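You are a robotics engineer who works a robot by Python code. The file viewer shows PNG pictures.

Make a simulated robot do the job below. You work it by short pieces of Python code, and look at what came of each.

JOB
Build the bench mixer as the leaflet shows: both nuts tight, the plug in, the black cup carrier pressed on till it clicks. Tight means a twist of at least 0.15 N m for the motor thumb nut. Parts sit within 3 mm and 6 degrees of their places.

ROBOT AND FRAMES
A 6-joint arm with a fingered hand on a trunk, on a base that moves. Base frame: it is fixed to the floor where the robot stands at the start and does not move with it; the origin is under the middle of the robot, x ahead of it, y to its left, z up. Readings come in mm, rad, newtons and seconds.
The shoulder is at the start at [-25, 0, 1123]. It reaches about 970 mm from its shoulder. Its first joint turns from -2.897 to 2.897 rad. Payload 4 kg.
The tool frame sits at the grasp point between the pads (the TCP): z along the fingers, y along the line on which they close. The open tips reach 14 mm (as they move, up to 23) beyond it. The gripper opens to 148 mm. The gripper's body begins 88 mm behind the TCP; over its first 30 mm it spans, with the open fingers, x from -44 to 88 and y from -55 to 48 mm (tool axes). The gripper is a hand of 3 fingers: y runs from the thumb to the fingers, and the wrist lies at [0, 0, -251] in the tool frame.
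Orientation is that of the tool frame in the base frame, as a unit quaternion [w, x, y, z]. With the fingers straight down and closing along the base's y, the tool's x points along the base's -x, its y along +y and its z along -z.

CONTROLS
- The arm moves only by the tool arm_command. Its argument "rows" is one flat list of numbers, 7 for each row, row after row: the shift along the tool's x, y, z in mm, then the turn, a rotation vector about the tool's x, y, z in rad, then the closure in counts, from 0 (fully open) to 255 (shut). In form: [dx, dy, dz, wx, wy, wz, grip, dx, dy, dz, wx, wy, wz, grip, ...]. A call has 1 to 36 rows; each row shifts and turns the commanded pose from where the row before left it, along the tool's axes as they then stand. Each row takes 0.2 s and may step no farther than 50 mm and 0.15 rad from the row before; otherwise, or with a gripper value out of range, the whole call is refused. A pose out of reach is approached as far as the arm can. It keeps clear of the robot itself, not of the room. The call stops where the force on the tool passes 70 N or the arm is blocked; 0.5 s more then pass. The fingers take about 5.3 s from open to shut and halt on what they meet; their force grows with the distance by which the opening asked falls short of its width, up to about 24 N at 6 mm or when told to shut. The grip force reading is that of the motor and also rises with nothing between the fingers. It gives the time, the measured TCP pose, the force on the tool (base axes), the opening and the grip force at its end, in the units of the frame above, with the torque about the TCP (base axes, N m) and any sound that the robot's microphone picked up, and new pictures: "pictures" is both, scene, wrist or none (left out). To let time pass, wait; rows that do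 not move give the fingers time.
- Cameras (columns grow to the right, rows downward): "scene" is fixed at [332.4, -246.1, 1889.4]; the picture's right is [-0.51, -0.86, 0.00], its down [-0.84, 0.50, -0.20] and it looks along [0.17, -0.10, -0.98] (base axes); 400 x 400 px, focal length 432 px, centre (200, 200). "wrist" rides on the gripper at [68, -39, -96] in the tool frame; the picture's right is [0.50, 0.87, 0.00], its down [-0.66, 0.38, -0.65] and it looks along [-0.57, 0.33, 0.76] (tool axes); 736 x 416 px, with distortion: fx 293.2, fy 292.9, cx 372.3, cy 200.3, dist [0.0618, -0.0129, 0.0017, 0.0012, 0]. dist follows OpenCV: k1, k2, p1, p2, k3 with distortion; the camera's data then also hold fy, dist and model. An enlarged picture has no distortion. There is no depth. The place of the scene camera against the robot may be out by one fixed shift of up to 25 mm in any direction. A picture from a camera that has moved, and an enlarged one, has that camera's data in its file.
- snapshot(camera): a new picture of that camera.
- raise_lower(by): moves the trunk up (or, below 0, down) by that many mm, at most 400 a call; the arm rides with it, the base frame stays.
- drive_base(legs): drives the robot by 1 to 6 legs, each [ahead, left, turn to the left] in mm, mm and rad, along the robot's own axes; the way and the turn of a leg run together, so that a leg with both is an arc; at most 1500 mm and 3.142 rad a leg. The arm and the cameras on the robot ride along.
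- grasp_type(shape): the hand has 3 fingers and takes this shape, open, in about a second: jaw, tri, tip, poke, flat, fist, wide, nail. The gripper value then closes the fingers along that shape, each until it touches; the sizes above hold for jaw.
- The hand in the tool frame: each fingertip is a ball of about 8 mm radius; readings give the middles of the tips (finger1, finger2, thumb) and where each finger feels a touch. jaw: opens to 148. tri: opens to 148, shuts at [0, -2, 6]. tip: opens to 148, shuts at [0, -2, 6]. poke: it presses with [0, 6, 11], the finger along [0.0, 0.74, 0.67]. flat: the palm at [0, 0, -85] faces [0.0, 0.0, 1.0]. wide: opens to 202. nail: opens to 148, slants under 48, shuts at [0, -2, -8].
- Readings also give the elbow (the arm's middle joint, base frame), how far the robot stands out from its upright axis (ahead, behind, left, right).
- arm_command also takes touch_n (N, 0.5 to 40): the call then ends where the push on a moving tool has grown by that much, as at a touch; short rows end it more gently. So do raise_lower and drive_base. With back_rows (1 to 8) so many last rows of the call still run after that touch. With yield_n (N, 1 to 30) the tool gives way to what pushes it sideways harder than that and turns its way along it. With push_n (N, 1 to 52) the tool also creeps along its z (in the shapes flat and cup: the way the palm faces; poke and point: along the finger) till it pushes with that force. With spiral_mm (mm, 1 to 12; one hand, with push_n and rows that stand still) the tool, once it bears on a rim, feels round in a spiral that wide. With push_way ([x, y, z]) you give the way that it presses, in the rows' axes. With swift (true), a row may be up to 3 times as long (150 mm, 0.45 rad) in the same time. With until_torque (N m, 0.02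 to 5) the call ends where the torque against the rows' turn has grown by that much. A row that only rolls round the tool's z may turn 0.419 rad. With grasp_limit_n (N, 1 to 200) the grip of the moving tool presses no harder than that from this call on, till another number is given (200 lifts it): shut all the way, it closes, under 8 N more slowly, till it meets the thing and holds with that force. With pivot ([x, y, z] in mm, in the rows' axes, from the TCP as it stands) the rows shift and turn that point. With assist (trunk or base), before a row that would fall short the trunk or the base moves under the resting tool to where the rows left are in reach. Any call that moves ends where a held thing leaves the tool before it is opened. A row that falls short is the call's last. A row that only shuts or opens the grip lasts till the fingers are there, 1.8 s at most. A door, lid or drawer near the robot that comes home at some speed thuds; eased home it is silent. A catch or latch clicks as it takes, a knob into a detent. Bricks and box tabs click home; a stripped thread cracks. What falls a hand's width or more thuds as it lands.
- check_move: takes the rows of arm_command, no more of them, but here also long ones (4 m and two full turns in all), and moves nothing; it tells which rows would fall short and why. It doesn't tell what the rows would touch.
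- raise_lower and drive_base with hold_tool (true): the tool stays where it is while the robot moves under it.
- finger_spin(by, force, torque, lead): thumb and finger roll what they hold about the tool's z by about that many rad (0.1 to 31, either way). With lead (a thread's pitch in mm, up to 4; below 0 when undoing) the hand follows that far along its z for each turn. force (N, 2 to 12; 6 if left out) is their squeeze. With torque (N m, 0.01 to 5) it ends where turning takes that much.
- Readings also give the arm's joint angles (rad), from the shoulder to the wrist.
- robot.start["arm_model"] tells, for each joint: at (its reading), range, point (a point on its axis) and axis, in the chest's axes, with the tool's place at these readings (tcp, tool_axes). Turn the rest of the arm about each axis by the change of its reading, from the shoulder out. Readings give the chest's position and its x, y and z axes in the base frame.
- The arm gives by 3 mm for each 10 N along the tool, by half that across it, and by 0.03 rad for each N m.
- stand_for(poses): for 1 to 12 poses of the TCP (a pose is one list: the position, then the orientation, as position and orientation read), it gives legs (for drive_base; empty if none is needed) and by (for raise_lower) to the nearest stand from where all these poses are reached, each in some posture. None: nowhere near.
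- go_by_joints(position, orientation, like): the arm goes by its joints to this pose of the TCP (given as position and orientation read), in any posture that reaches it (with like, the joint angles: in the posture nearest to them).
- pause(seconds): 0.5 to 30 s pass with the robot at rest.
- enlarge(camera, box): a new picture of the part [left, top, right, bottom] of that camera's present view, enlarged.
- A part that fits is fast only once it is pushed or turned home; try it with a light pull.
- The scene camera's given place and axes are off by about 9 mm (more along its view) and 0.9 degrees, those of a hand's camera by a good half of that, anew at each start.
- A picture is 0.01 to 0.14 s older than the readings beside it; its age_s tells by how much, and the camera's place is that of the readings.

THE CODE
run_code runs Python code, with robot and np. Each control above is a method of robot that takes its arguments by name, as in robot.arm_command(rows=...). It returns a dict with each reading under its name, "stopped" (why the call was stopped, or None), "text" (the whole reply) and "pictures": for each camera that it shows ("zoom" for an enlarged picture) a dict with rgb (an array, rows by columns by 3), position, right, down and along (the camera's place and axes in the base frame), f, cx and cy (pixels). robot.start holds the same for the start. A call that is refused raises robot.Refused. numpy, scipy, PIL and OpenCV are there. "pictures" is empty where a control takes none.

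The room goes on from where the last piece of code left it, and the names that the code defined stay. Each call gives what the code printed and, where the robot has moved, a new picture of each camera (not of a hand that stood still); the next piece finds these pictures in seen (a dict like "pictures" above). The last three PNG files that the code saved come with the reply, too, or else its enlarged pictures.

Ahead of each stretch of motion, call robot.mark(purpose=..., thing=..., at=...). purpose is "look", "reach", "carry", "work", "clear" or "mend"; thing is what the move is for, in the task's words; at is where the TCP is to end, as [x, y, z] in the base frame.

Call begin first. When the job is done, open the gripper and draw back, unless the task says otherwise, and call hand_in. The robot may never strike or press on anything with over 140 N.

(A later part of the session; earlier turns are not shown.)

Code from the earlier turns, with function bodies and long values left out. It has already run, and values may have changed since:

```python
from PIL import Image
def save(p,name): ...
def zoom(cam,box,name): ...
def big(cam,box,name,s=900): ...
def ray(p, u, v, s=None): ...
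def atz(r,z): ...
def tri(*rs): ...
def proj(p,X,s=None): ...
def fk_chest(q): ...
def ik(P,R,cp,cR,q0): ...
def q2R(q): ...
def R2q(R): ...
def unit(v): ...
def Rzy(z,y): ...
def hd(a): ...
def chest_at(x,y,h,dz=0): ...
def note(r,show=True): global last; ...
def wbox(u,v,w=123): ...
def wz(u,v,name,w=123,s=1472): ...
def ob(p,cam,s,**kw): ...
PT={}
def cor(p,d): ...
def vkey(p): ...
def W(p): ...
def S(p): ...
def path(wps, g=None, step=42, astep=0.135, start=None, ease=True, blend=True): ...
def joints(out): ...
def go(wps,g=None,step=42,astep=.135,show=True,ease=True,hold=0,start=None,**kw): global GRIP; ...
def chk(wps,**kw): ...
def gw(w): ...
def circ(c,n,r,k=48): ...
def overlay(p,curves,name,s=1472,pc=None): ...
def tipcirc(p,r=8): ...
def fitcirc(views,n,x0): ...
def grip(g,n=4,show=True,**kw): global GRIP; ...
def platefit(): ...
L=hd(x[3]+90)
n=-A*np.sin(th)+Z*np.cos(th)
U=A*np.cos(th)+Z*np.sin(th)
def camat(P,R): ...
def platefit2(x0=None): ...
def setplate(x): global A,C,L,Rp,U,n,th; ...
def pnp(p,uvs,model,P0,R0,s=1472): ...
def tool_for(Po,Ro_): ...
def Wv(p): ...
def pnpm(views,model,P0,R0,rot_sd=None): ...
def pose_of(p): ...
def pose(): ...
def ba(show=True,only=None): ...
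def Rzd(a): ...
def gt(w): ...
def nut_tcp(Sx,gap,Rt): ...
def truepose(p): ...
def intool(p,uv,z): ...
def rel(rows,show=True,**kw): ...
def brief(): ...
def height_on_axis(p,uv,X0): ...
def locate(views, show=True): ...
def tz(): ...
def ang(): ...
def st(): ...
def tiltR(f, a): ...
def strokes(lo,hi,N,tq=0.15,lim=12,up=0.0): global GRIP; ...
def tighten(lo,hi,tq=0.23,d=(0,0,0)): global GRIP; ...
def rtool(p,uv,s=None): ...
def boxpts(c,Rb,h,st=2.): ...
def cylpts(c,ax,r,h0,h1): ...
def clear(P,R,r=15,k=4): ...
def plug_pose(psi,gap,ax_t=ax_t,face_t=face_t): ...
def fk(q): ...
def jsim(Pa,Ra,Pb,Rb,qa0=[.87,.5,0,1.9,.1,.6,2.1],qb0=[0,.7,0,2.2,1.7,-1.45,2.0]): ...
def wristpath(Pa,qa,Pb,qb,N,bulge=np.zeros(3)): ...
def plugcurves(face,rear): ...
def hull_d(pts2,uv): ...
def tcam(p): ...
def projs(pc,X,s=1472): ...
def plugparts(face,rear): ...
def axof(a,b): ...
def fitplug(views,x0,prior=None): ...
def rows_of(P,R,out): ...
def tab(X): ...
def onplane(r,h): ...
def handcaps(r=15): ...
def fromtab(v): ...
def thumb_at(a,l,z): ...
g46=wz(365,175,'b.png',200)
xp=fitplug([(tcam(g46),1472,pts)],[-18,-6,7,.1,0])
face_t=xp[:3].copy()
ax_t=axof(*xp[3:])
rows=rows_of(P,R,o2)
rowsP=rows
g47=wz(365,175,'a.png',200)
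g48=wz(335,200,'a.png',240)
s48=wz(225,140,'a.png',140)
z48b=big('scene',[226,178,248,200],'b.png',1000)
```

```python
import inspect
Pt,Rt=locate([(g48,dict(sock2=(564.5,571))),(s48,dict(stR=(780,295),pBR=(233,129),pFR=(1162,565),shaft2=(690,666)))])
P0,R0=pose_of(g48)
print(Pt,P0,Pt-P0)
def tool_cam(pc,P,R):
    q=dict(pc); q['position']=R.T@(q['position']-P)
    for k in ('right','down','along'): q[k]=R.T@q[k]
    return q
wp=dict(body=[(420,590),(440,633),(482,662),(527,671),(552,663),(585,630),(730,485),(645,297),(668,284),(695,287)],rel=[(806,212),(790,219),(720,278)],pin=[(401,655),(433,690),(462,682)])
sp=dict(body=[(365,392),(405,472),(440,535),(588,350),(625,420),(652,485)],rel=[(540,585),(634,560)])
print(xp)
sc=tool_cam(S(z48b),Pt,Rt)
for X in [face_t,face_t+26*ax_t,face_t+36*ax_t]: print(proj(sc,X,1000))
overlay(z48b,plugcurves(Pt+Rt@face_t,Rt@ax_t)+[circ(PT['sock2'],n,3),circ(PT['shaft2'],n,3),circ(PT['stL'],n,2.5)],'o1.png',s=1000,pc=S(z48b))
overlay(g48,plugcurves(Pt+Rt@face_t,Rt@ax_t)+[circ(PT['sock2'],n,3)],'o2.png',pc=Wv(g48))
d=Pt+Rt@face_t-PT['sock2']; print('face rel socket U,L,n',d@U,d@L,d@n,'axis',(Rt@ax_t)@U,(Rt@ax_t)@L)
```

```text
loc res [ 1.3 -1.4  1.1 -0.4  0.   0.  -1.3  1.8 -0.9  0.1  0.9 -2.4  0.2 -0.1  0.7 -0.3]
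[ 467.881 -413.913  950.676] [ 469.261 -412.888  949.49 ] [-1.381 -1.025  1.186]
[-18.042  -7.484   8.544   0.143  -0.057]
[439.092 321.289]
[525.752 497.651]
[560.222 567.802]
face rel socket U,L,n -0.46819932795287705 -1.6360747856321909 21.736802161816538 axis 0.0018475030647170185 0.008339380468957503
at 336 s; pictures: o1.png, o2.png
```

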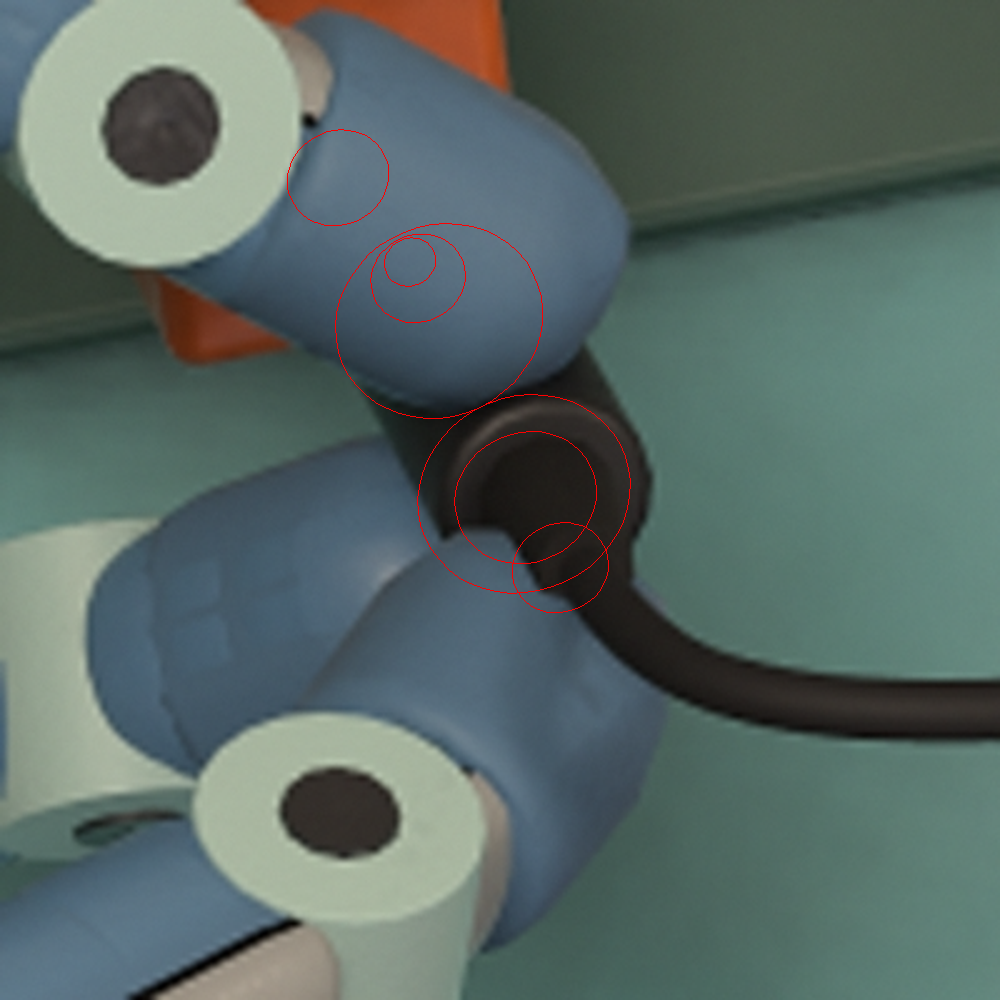

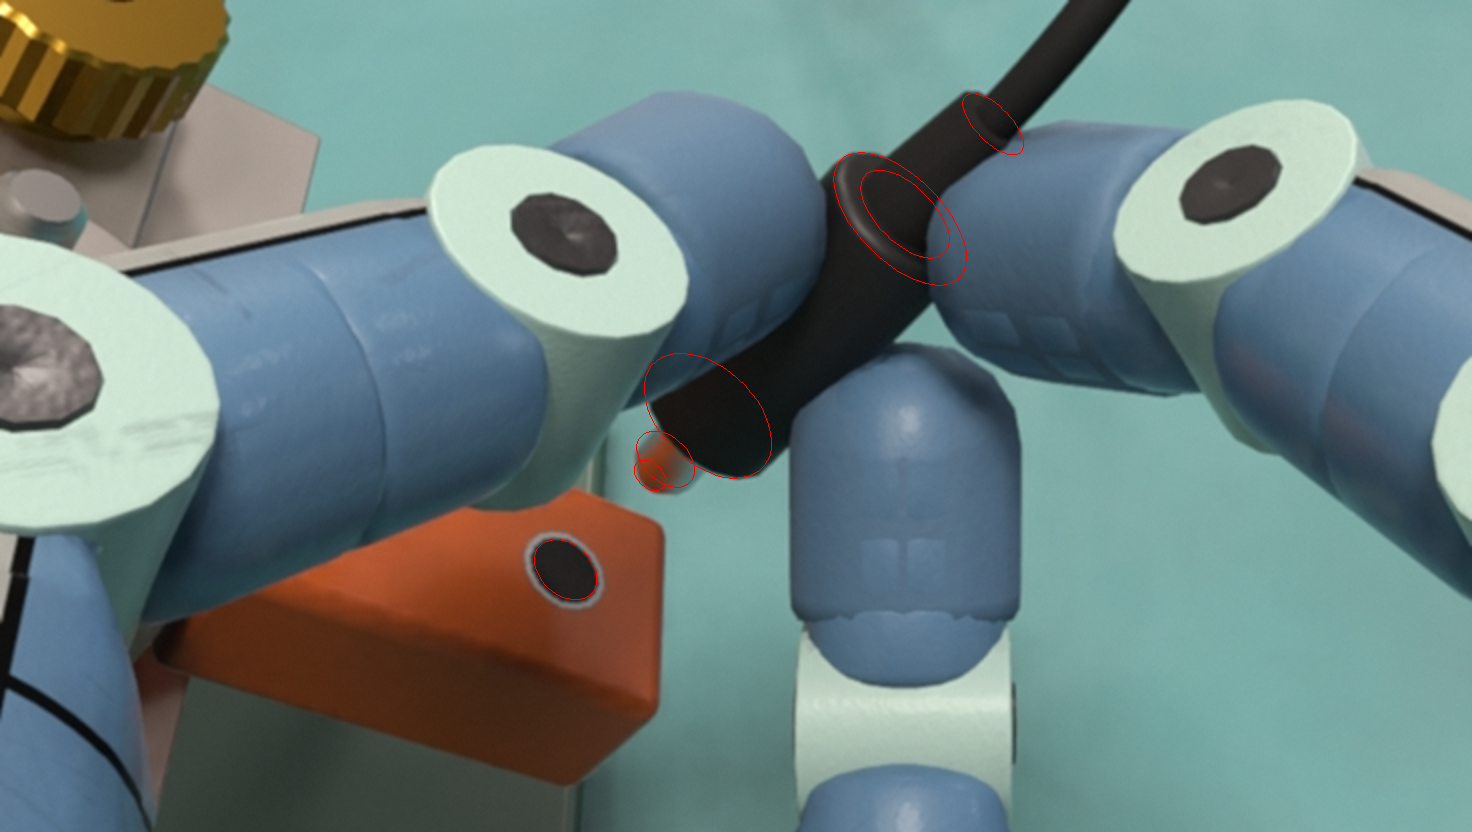

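```python
xj=fitplug([(tcam(g46),1472,wp),(sc,1000,sp)],xp)
print(xj)
d=Pt+Rt@xj[:3]-PT['sock2']; a=Rt@axof(xj[3],xj[4]); print('face rel socket U,L,n',d@U,d@L,d@n,'axis',a@U,a@L)
dd=d-9*a; print('pin tip',dd@U,dd@L,dd@n)
overlay(z48b,plugcurves(Pt+Rt@xj[:3],a)+[circ(PT['sock2'],n,3),circ(PT['shaft2'],n,3),circ(PT['stL'],n,2.5)],'o1.png',s=1000,pc=S(z48b))
overlay(g48,plugcurves(Pt+Rt@xj[:3],a)+[circ(PT['sock2'],n,3)],'o2.png',pc=Wv(g48))
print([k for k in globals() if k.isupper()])
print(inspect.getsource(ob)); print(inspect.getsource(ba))
```

```text
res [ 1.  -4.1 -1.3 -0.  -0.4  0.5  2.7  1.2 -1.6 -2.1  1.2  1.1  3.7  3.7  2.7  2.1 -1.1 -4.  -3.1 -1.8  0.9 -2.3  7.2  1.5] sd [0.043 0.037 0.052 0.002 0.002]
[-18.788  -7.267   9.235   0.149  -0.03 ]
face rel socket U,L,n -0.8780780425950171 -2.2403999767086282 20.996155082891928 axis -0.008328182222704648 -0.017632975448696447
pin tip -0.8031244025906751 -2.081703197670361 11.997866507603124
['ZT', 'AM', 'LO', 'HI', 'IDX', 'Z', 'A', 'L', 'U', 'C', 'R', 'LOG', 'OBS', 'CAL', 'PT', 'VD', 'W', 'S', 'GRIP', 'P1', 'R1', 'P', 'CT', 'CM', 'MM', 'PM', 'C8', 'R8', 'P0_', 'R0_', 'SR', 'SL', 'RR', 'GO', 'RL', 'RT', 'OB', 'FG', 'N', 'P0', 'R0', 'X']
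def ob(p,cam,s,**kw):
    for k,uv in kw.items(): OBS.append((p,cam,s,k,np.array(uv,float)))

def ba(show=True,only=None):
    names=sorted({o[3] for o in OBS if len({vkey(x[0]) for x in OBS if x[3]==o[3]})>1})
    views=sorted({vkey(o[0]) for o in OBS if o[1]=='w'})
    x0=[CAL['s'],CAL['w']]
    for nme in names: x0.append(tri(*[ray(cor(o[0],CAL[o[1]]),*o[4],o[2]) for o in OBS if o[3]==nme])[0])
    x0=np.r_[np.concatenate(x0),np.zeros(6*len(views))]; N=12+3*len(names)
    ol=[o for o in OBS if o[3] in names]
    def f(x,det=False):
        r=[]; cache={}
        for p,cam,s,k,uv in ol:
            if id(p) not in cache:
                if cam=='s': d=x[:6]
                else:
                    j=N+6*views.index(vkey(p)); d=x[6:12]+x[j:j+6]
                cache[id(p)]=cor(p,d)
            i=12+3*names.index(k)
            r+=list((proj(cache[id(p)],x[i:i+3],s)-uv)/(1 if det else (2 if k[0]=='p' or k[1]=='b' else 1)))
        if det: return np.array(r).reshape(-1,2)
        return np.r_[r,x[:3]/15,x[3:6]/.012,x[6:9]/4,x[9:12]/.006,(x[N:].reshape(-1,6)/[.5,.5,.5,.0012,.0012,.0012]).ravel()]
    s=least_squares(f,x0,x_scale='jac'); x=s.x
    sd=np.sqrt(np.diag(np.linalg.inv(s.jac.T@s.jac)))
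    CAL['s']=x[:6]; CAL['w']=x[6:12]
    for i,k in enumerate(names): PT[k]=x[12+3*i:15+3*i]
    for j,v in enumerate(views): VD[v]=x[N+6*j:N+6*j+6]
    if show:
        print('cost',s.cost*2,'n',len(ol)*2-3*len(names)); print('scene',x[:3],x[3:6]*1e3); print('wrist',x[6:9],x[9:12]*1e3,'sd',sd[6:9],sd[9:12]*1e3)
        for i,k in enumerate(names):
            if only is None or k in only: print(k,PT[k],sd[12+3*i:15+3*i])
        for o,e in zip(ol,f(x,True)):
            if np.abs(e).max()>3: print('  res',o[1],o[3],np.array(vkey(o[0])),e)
at 336 s; pictures: o1.png, o2.png
```

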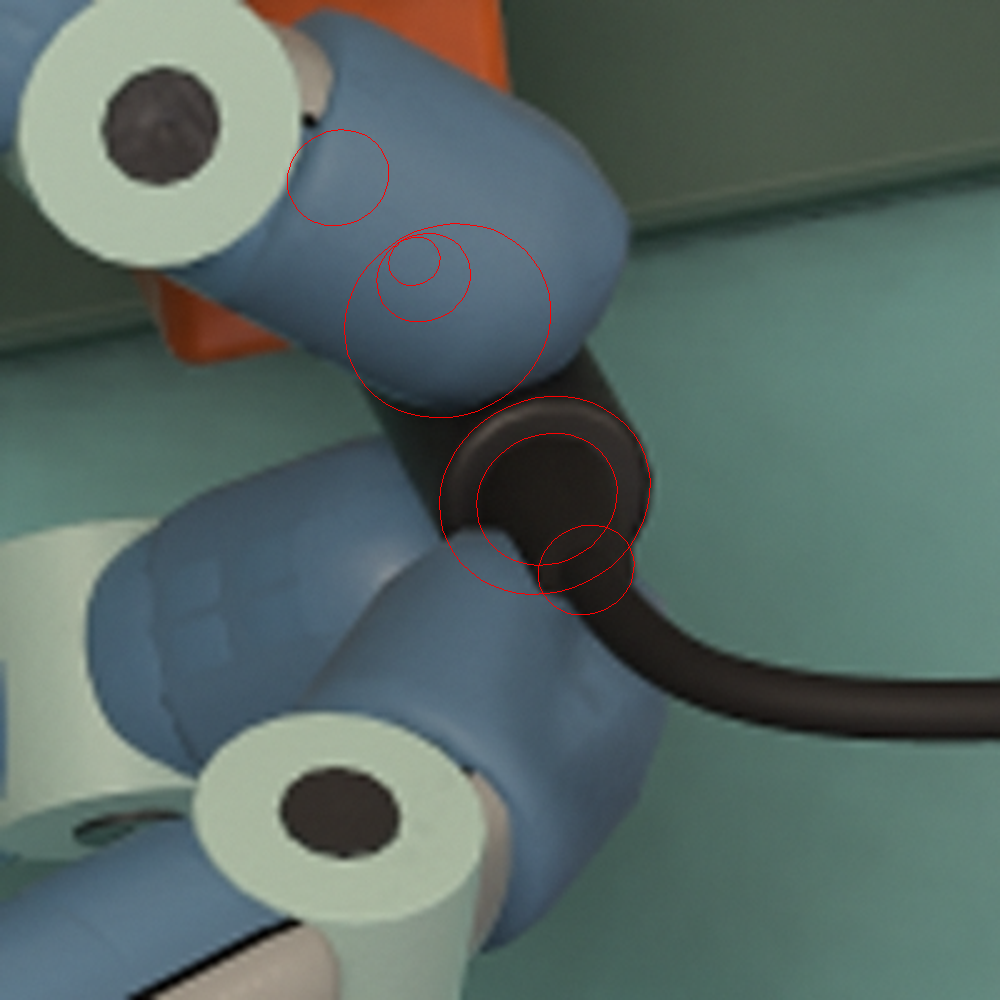

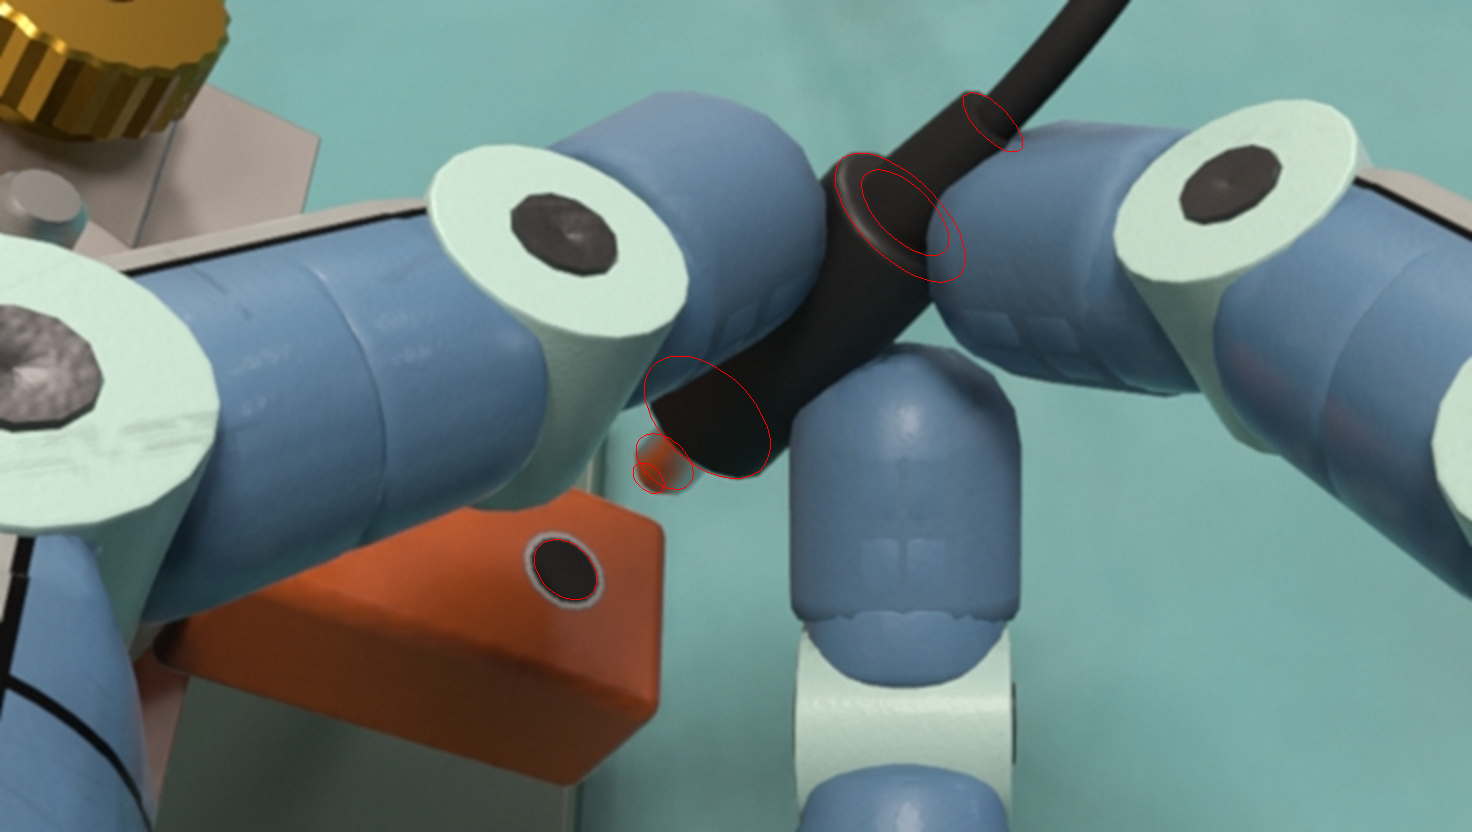

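```python
from scipy.spatial.transform import Rotation as Rot
face_t=xj[:3].copy(); ax_t=axof(xj[3],xj[4])
def plug_corr(Pt,Rt,gap):
    a=Rt@ax_t; w=np.cross(a,n); Q=Rot.from_rotvec(w).as_matrix(); R2=Q@Rt
    P2=PT['sock2']+gap*n-R2@face_t
    return Rt.T@(P2-Pt),Rt.T@w,P2,R2
dt,wt,P2,R2=plug_corr(Pt,Rt,11.5)
print(dt,wt,clear(P2,R2,r=13),clear(*plug_corr(Pt,Rt,0)[2:],r=13))
robot.mark(purpose='carry',thing='plug',at=[float(v) for v in P2])
rel([tuple(np.r_[dt,wt]*k) for k in (.4,.35,.25)]+[(0,0,0)]*2,touch_n=3)
s49=wz(250,130,'s49.png',w=200)
z49=big('scene',z48b['box'] if 'box' in z48b else [0,0,1,1],'z49.png',1000) if 'box' in z48b else None
print(z48b.keys(), g48.keys())
g49=wz(335,205,'g49.png')
```

```text
[-9.552 -2.062 -2.24 ] [-0.003  0.018 -0.006] [(9.7, 'f2d', 'box'), (11.1, 'f2m', 'box'), (13.4, 'thp', 'nutL'), (14.9, 'thm', 'nutL')] [(-0.7, 'f2d', 'box'), (2.0, 'thp', 'nutL'), (3.5, 'thm', 'nutL'), (7.0, 'f2m', 'box')]
time_s: 336.7
position: [475.5, -412.7, 943.2]
orientation: [-0.467, -0.237, 0.707, -0.474]
wrist_force: [-0.6, -0.7, -0.2]
mean force: [0.34, -0.46, -0.36]
torque: [0.0, -0.01, -0.02]
gripper_width: 15.2
grasp_force: 6.8
shape: tip
fingertips: [[9.1, 5.8, 5.4], [-9.8, 5.8, 3.8], [-0.8, -15.1, 5.1]]
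touch: [[7.2, 1.3, 6.8], [-9.4, -0.6, 6.0], [-0.7, -9.2, 7.5]]
joint angles: [-0.051, 0.803, 0.0, 2.14, 1.737, -1.473, 1.979]
elbow: [525.5, -174.8, 1313.7]
joints allow a turn about the tool's z of: [0.873, -4.887]
trunk travel left (down, up): [-273.0, 44.0]
robot x, y, heading: [238.1, -87.1, -0.346]
stands out: [405.0, 279.0, 361.0, 260.0]
chest position: [188.2, -68.3, 1127.9]
chest axes: [[0.9328, -0.3343, -0.1344], [0.3374, 0.9414, 0.0], [0.1265, -0.0453, 0.9909]]
dict_keys(['position', 'right', 'down', 'along', 'f', 'cx', 'cy', 'age_s', 'rgb']) dict_keys(['position', 'right', 'down', 'along', 'f', 'cx', 'cy', 'age_s', 'rgb', 'S', 'tcp', 'R'])
at 337 s; pictures: scene, wrist, s49.png, g49.png
```

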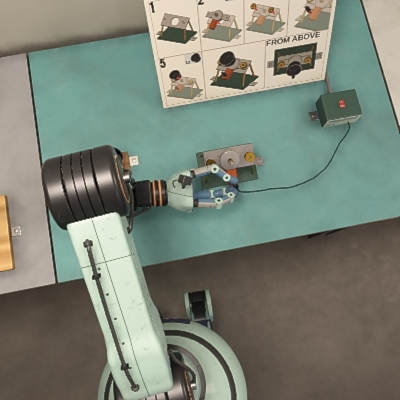

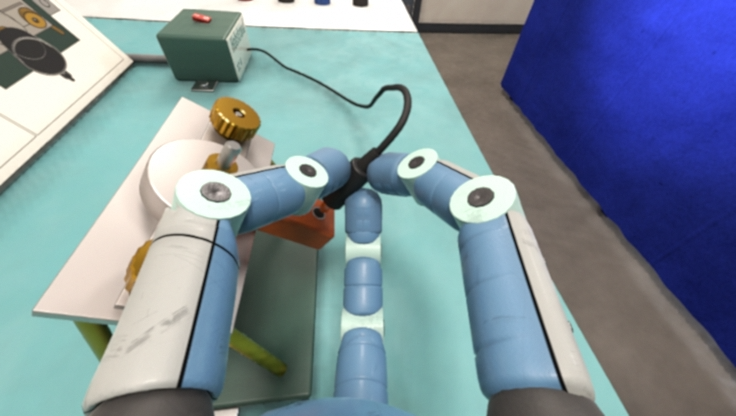

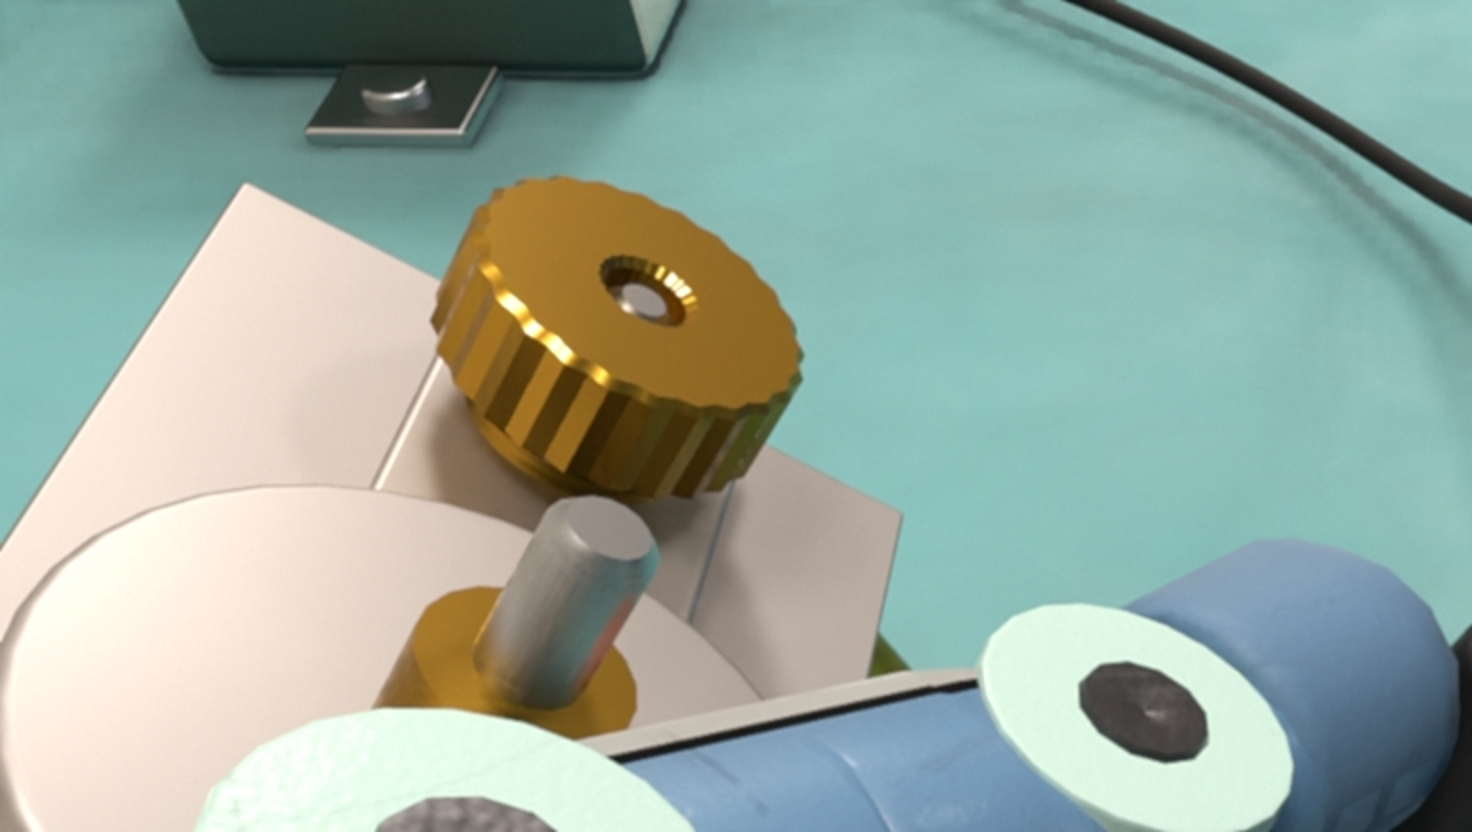

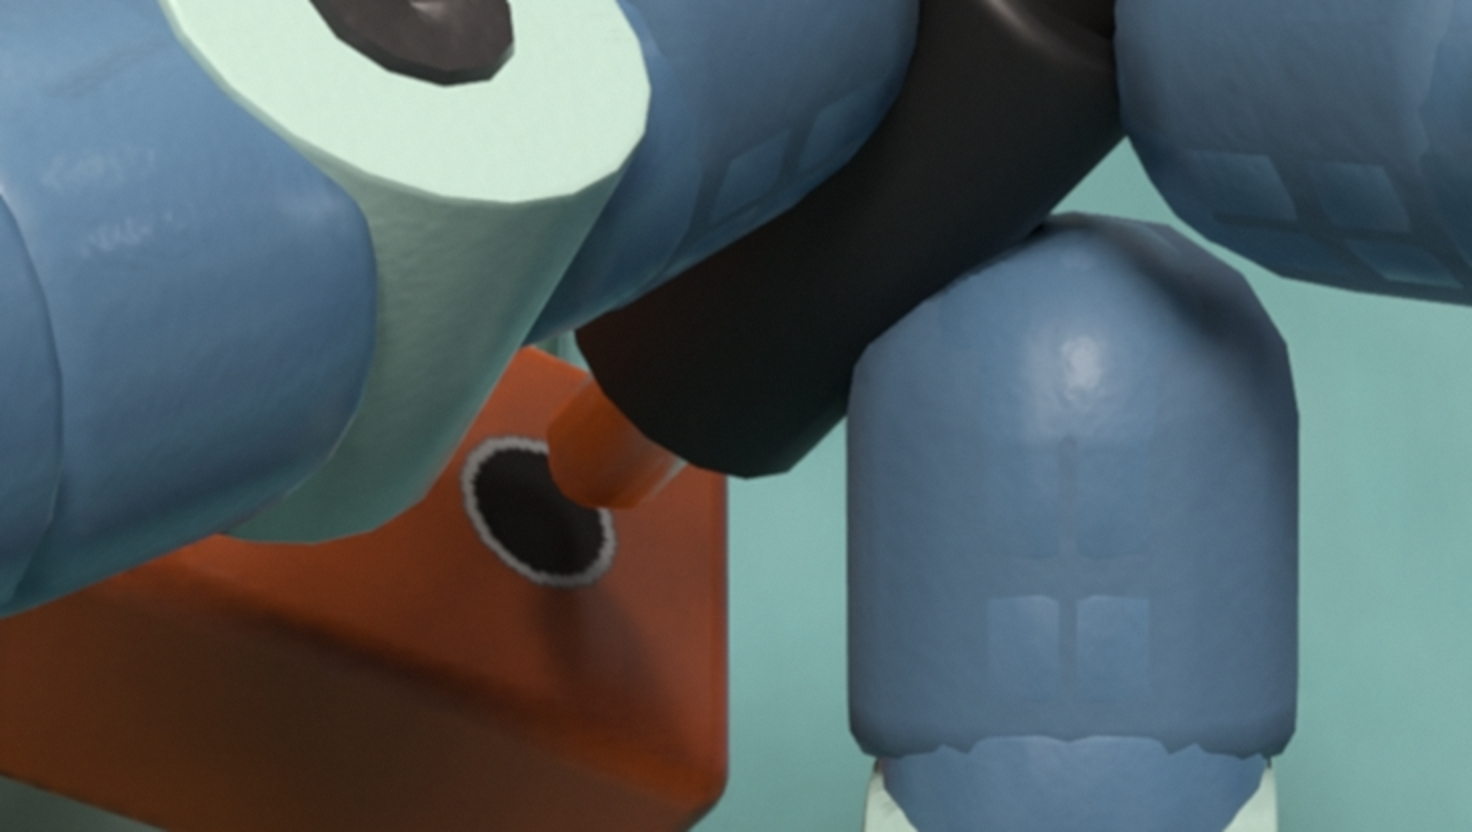

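```python
Pt,Rt=locate([(g49,dict(sock2=(539,511))),(s49,dict(stR=(644,299),pBR=(247,183),pFR=(902,515),shaft2=(609,528)))])
d=Pt+Rt@face_t-PT['sock2']; a=Rt@ax_t; print('face rel socket U,L,n',d@U,d@L,d@n,'axis',a@U,a@L)
dd=d-9*a; print('pin tip',dd@U,dd@L,dd@n)
overlay(g49,plugcurves(Pt+Rt@face_t,a)+[circ(PT['sock2'],n,3),[Pt+Rt@face_t,Pt+Rt@face_t-20*a]],'o2.png',pc=Wv(g49))
```

```text
loc res [ 0.6 -1.3  1.   0.7 -0.4 -0.6  0.   0.5 -1.4  1.1  0.2  0.1  1.6  0.5  1.  -1. ]
face rel socket U,L,n -0.16650096752529459 -0.2510936852023566 11.422300163140163 axis 0.0019599625488779344 -0.009217054181003721
pin tip -0.18414063046519558 -0.16814019757332319 2.4226997519451423
at 337 s; pictures: o2.png
```

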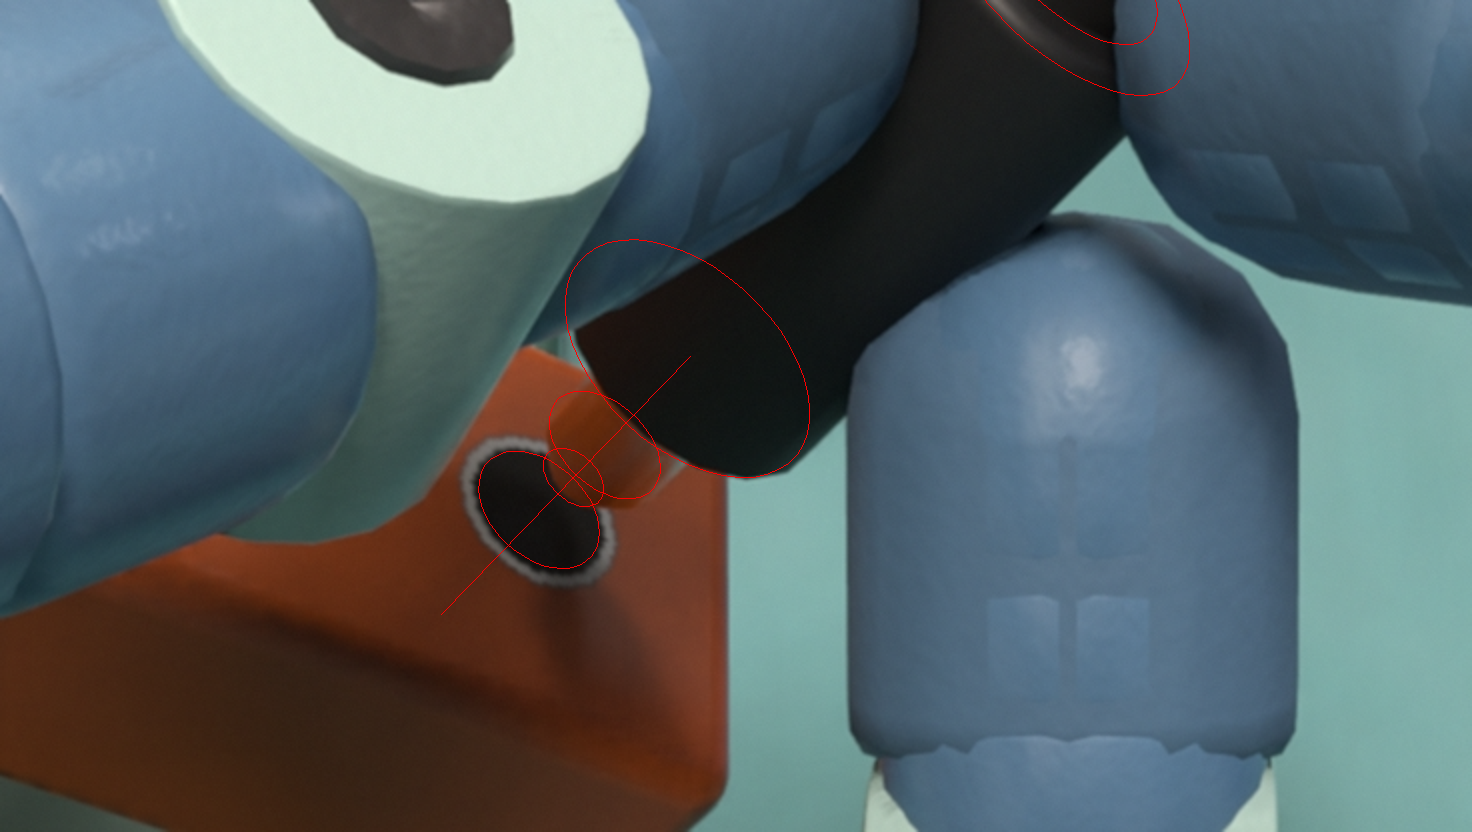

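```python
dt,wt,P2,R2=plug_corr(Pt,Rt,0)
robot.mark(purpose='work',thing='plug',at=[float(v) for v in P2])
dn=-Rt.T@n; lat=Rt.T@(0.2*U+0.2*L)
rows=[tuple(dn*1.5+lat)]+[tuple(dn*1.25)]*8
rel(rows+[(0,0,0)]*2,touch_n=3.5)
s50=wz(250,130,'s50.png',w=200)
g50=wz(345,195,'g50.png',w=150)
```

```text
time_s: 338.5
position: [477.8, -412.6, 938.3]
orientation: [-0.467, -0.237, 0.708, -0.475]
wrist_force: [-1.0, 0.8, 2.3]
torque: [-0.04, -0.05, 0.02]
gripper_width: 14.5
grasp_force: 10.2
shape: tip
fingertips: [[9.1, 5.8, 5.4], [-8.5, 4.9, 3.1], [-0.8, -15.1, 5.1]]
touch: [[6.8, 0.2, 6.8], [-8.3, 0.0, 6.0], [-1.8, -10.0, 6.4]]
joint angles: [-0.051, 0.817, 0.0, 2.122, 1.737, -1.473, 1.977]
elbow: [527.2, -173.4, 1309.7]
joints allow a turn about the tool's z of: [0.873, -4.887]
trunk travel left (down, up): [-273.0, 44.0]
robot x, y, heading: [238.2, -87.1, -0.346]
stands out: [408.0, 279.0, 361.0, 260.0]
chest position: [188.1, -68.2, 1127.8]
chest axes: [[0.9329, -0.3343, -0.1342], [0.3373, 0.9414, -0.0001], [0.1264, -0.0452, 0.9909]]
stopped in row 6: the force on the tool changed by as much as was asked; the commanded pose now lies on the row's line, as far along as the tool got
at 338 s; pictures: scene, wrist, s50.png, g50.png
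```

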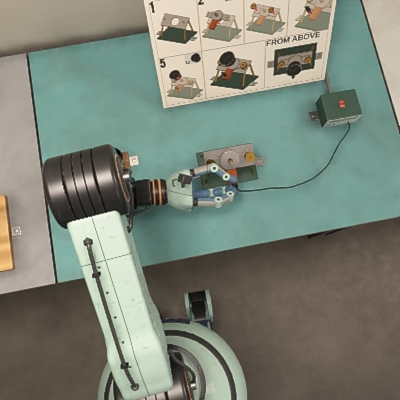

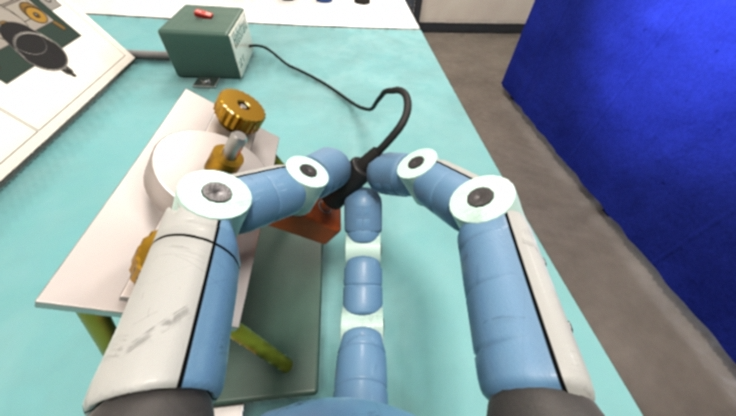

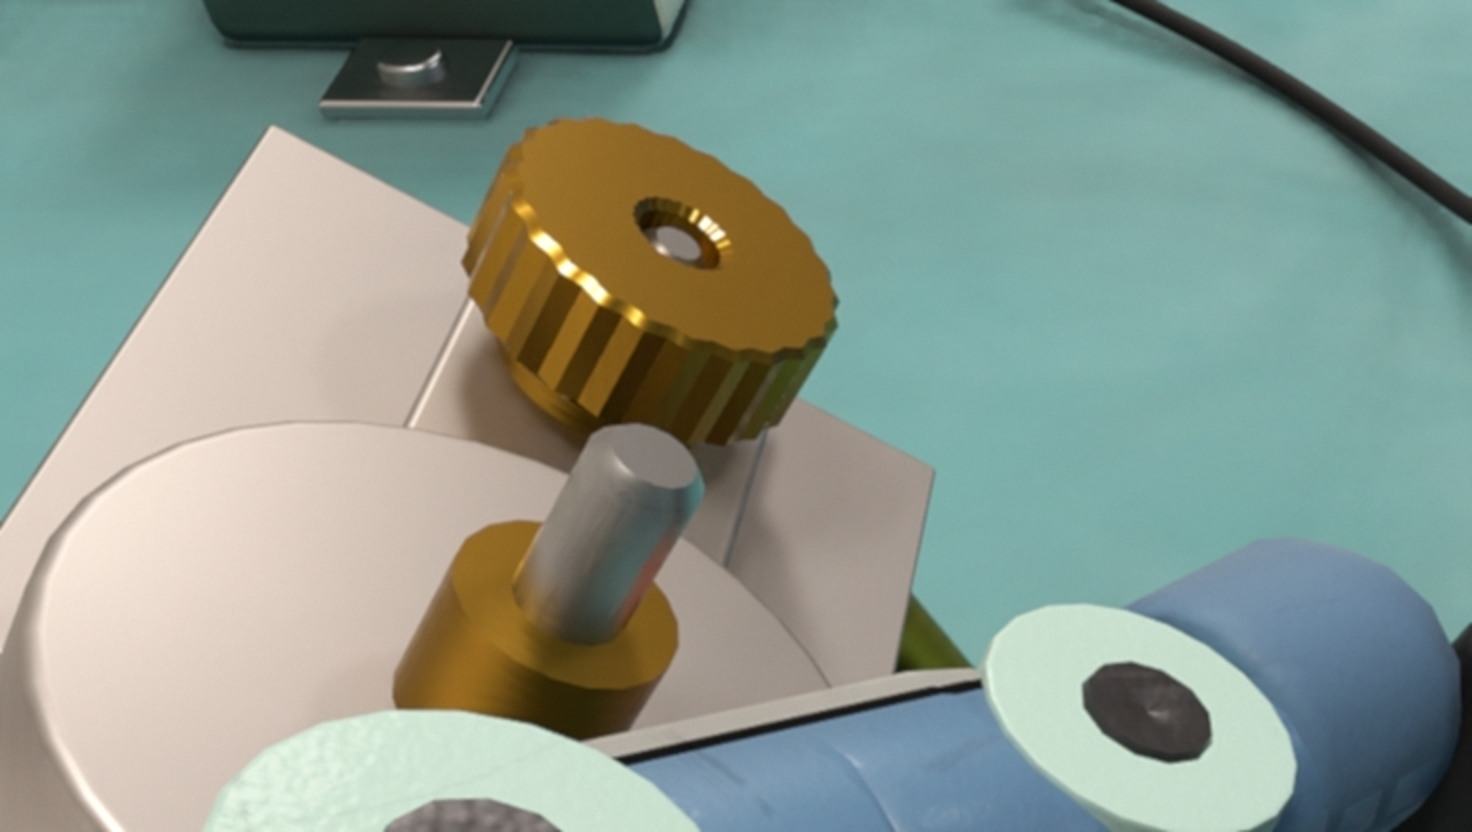

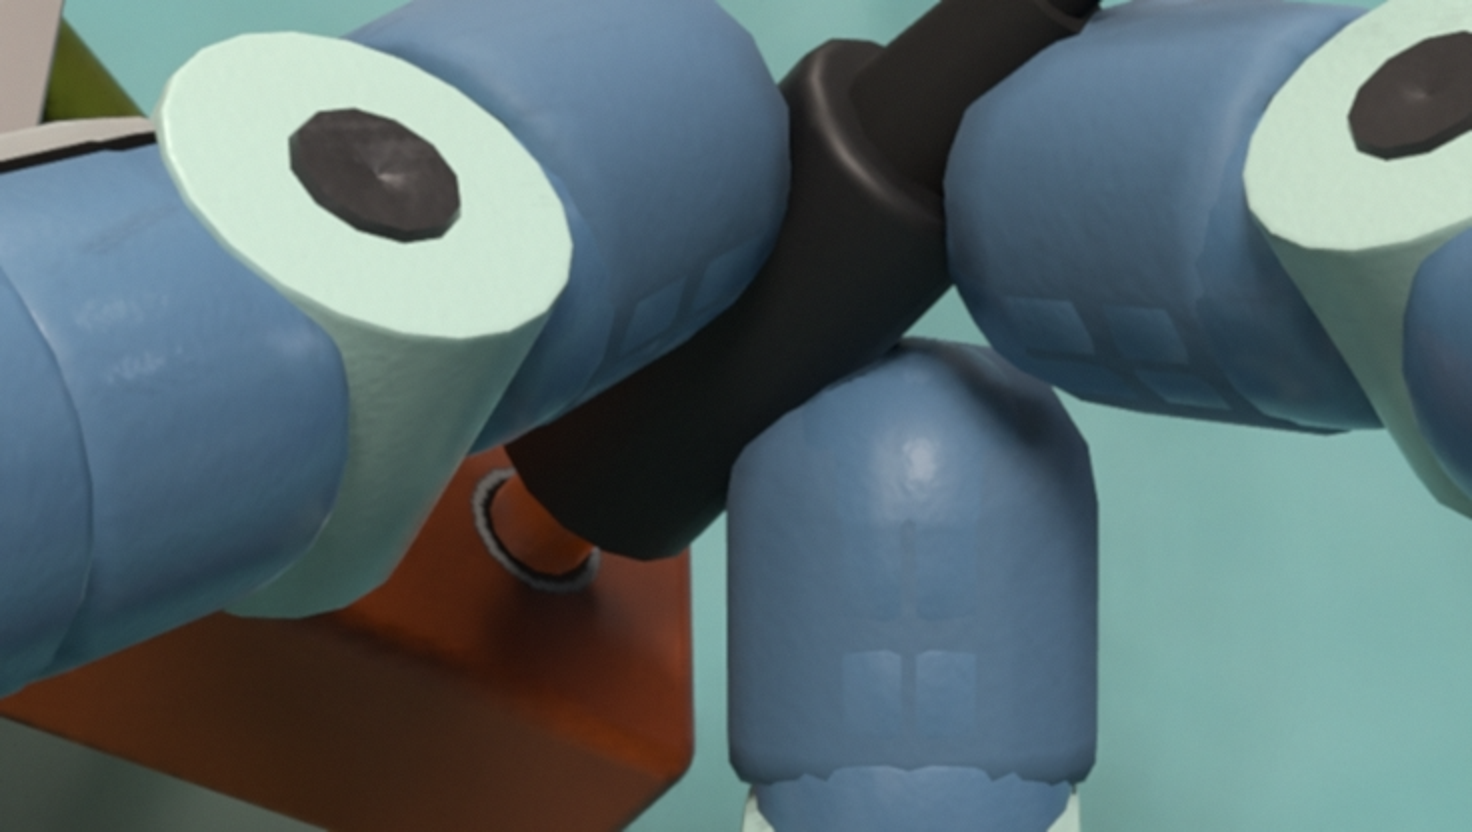

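```python
Pt,Rt=locate([(g50,dict(sock2=(536,529))),(s50,dict(stR=(679,241),pBR=(273,125),pFR=(934,469),shaft2=(656,456)))])
d=Pt+Rt@face_t-PT['sock2']; a=Rt@ax_t; print('face rel socket U,L,n',d@U,d@L,d@n,'axis',a@U,a@L)
dn=-Rt.T@n
r=rel([(0,0,0)]*2+[tuple(dn*0.9)]*9+[(0,0,0)]*2,touch_n=12,grasp_limit_n=16)
s51=wz(250,130,'s51.png',w=200)
g51=wz(345,195,'g51.png',w=150)
```

```text
loc res [ 1.3 -1.3  0.8  1.1  0.4 -0.5  0.2  1.1 -2.2  0.2  0.1 -1.4 -0.  -0.1  1.7 -0.9]
face rel socket U,L,n 0.050074116479497034 0.22475505441997967 5.955228532750399 axis 0.0022567757874136277 -0.008828832031445577
time_s: 341.6
position: [481.1, -414.9, 934.9]
orientation: [-0.468, -0.234, 0.707, -0.476]
wrist_force: [-3.5, 2.2, 7.1]
mean force: [-4.05, 1.5, 6.7]
torque: [-0.05, -0.05, 0.0]
gripper_width: 13.8
grasp_force: 16.2
shape: tip
fingertips: [[9.5, 4.8, 5.1], [-8.5, 4.9, 3.1], [0.2, -14.3, 5.1]]
touch: [[7.2, 2.0, 6.5], [-8.6, 0.5, 7.5], [-0.9, -9.9, 6.4]]
joint angles: [-0.051, 0.833, 0.0, 2.101, 1.74, -1.478, 1.974]
elbow: [529.1, -174.4, 1303.0]
joints allow a turn about the tool's z of: [1.047, -4.887]
trunk travel left (down, up): [-273.0, 44.0]
robot x, y, heading: [238.1, -87.1, -0.346]
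stands out: [412.0, 280.0, 361.0, 260.0]
chest position: [187.5, -68.3, 1127.6]
chest axes: [[0.9329, -0.3344, -0.1337], [0.3374, 0.9414, -0.0002], [0.1259, -0.0449, 0.991]]
at 342 s; pictures: scene, wrist, s51.png, g51.png
```

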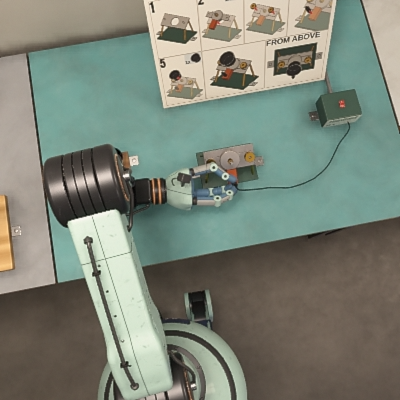

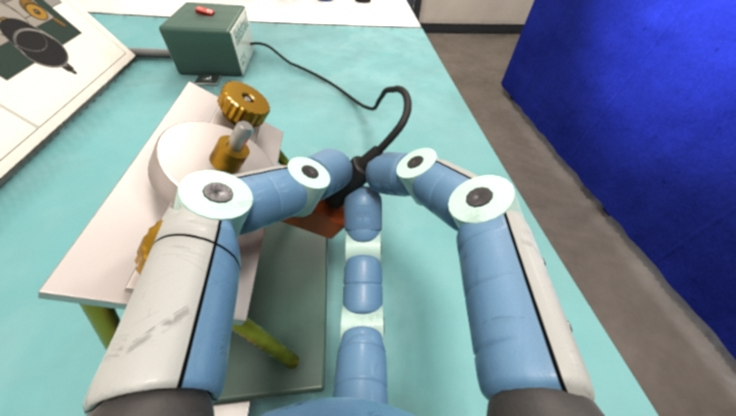

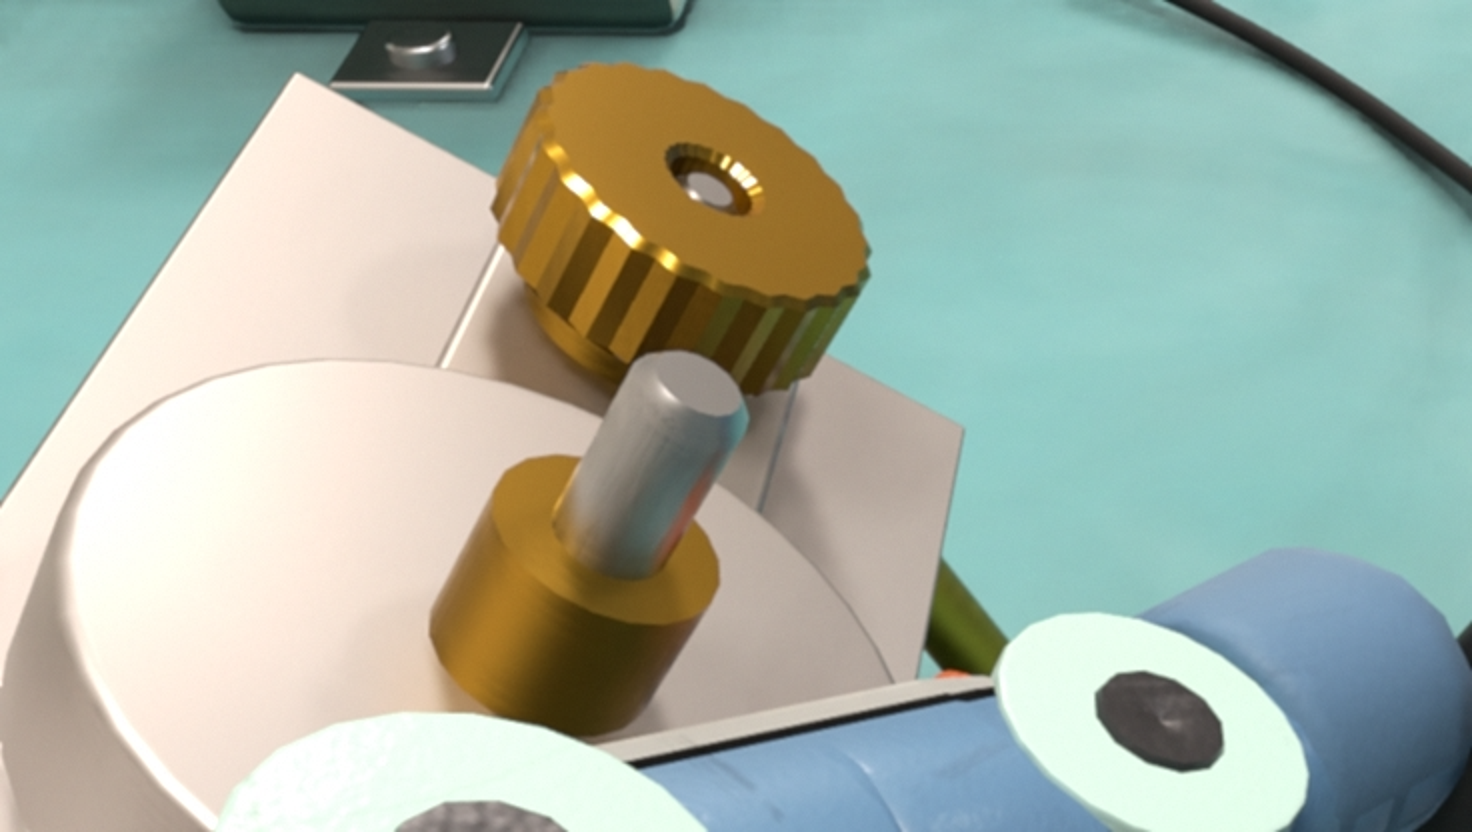

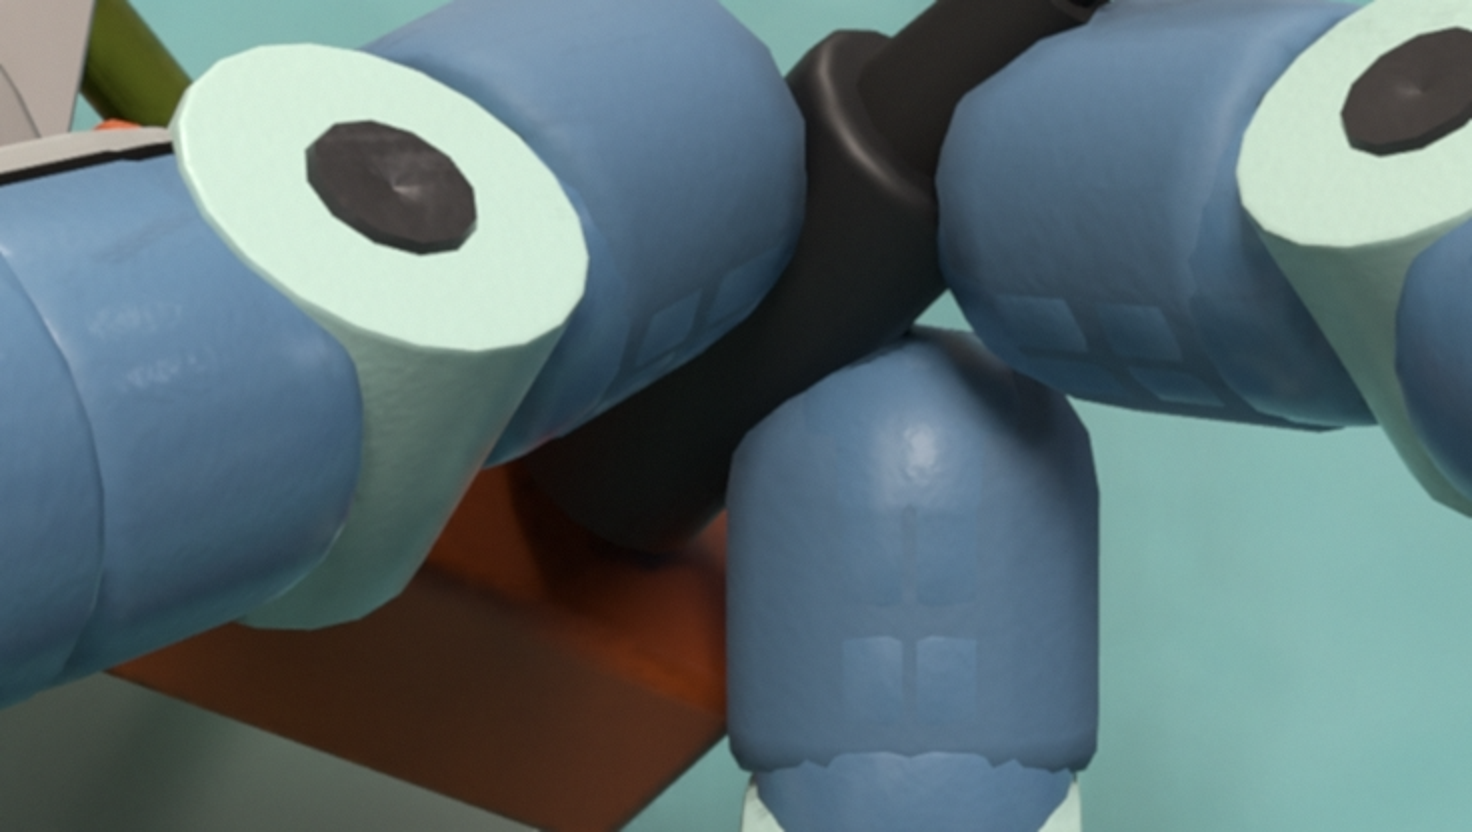

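```python
print(r['text'][-600:]); print([k for k in r.keys()])
Pt,Rt=locate([(s51,dict(stR=(710,188),pBR=(297,72),pFR=(964,429),shaft2=(701,385)))])
d=Pt+Rt@face_t-PT['sock2']; a=Rt@ax_t; print('face rel socket U,L,n',d@U,d@L,d@n,'axis',a@U,a@L)
print(clear(Pt,Rt,r=12))
im=np.asarray(g51['rgb']).astype(float); im=(255*(im/255)**0.5).astype('uint8'); Image.fromarray(im).resize((1472,832),Image.BICUBIC).save('b.png')
```

```text
, 0.0]
gripper_width: 13.8
grasp_force: 16.2
shape: tip
fingertips: [[9.5, 4.8, 5.1], [-8.5, 4.9, 3.1], [0.2, -14.3, 5.1]]
touch: [[7.2, 2.0, 6.5], [-8.6, 0.5, 7.5], [-0.9, -9.9, 6.4]]
joint angles: [-0.051, 0.833, 0.0, 2.101, 1.74, -1.478, 1.974]
elbow: [529.1, -174.4, 1303.0]
joints allow a turn about the tool's z of: [1.047, -4.887]
trunk travel left (down, up): [-273.0, 44.0]
robot x, y, heading: [238.1, -87.1, -0.346]
stands out: [412.0, 280.0, 361.0, 260.0]
chest position: [187.5, -68.3, 1127.6]
chest axes: [[0.9329, -0.3344, -0.1337], [0.3374, 0.9414, -0.0002], [0.1259, -0.0449, 0.991]]
['stopped', 'text', 'time_s', 'position', 'orientation', 'wrist_force', 'mean force', 'torque', 'gripper_width', 'grasp_force', 'shape', 'fingertips', 'touch', 'joint angles', 'elbow', "joints allow a turn about the tool's z of", 'trunk travel left (down, up)', 'robot x, y, heading', 'stands out', 'chest position', 'chest axes', 'pictures']
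loc res [ 1.8  0.4  0.5  0.1  0.5  0.3 -1.7 -0.5  0.3 -1.4  0.2 -0.6  1.9  0.8]
face rel socket U,L,n 0.30223813325861926 0.5429059512240691 0.5067709871617919 axis -0.0008533108018978945 -0.004343462102188962
[(0.3, 'f2d', 'box'), (2.8, 'thp', 'nutL'), (4.3, 'thm', 'nutL'), (7.2, 'f2m', 'box')]
at 342 s; pictures: b.png
```

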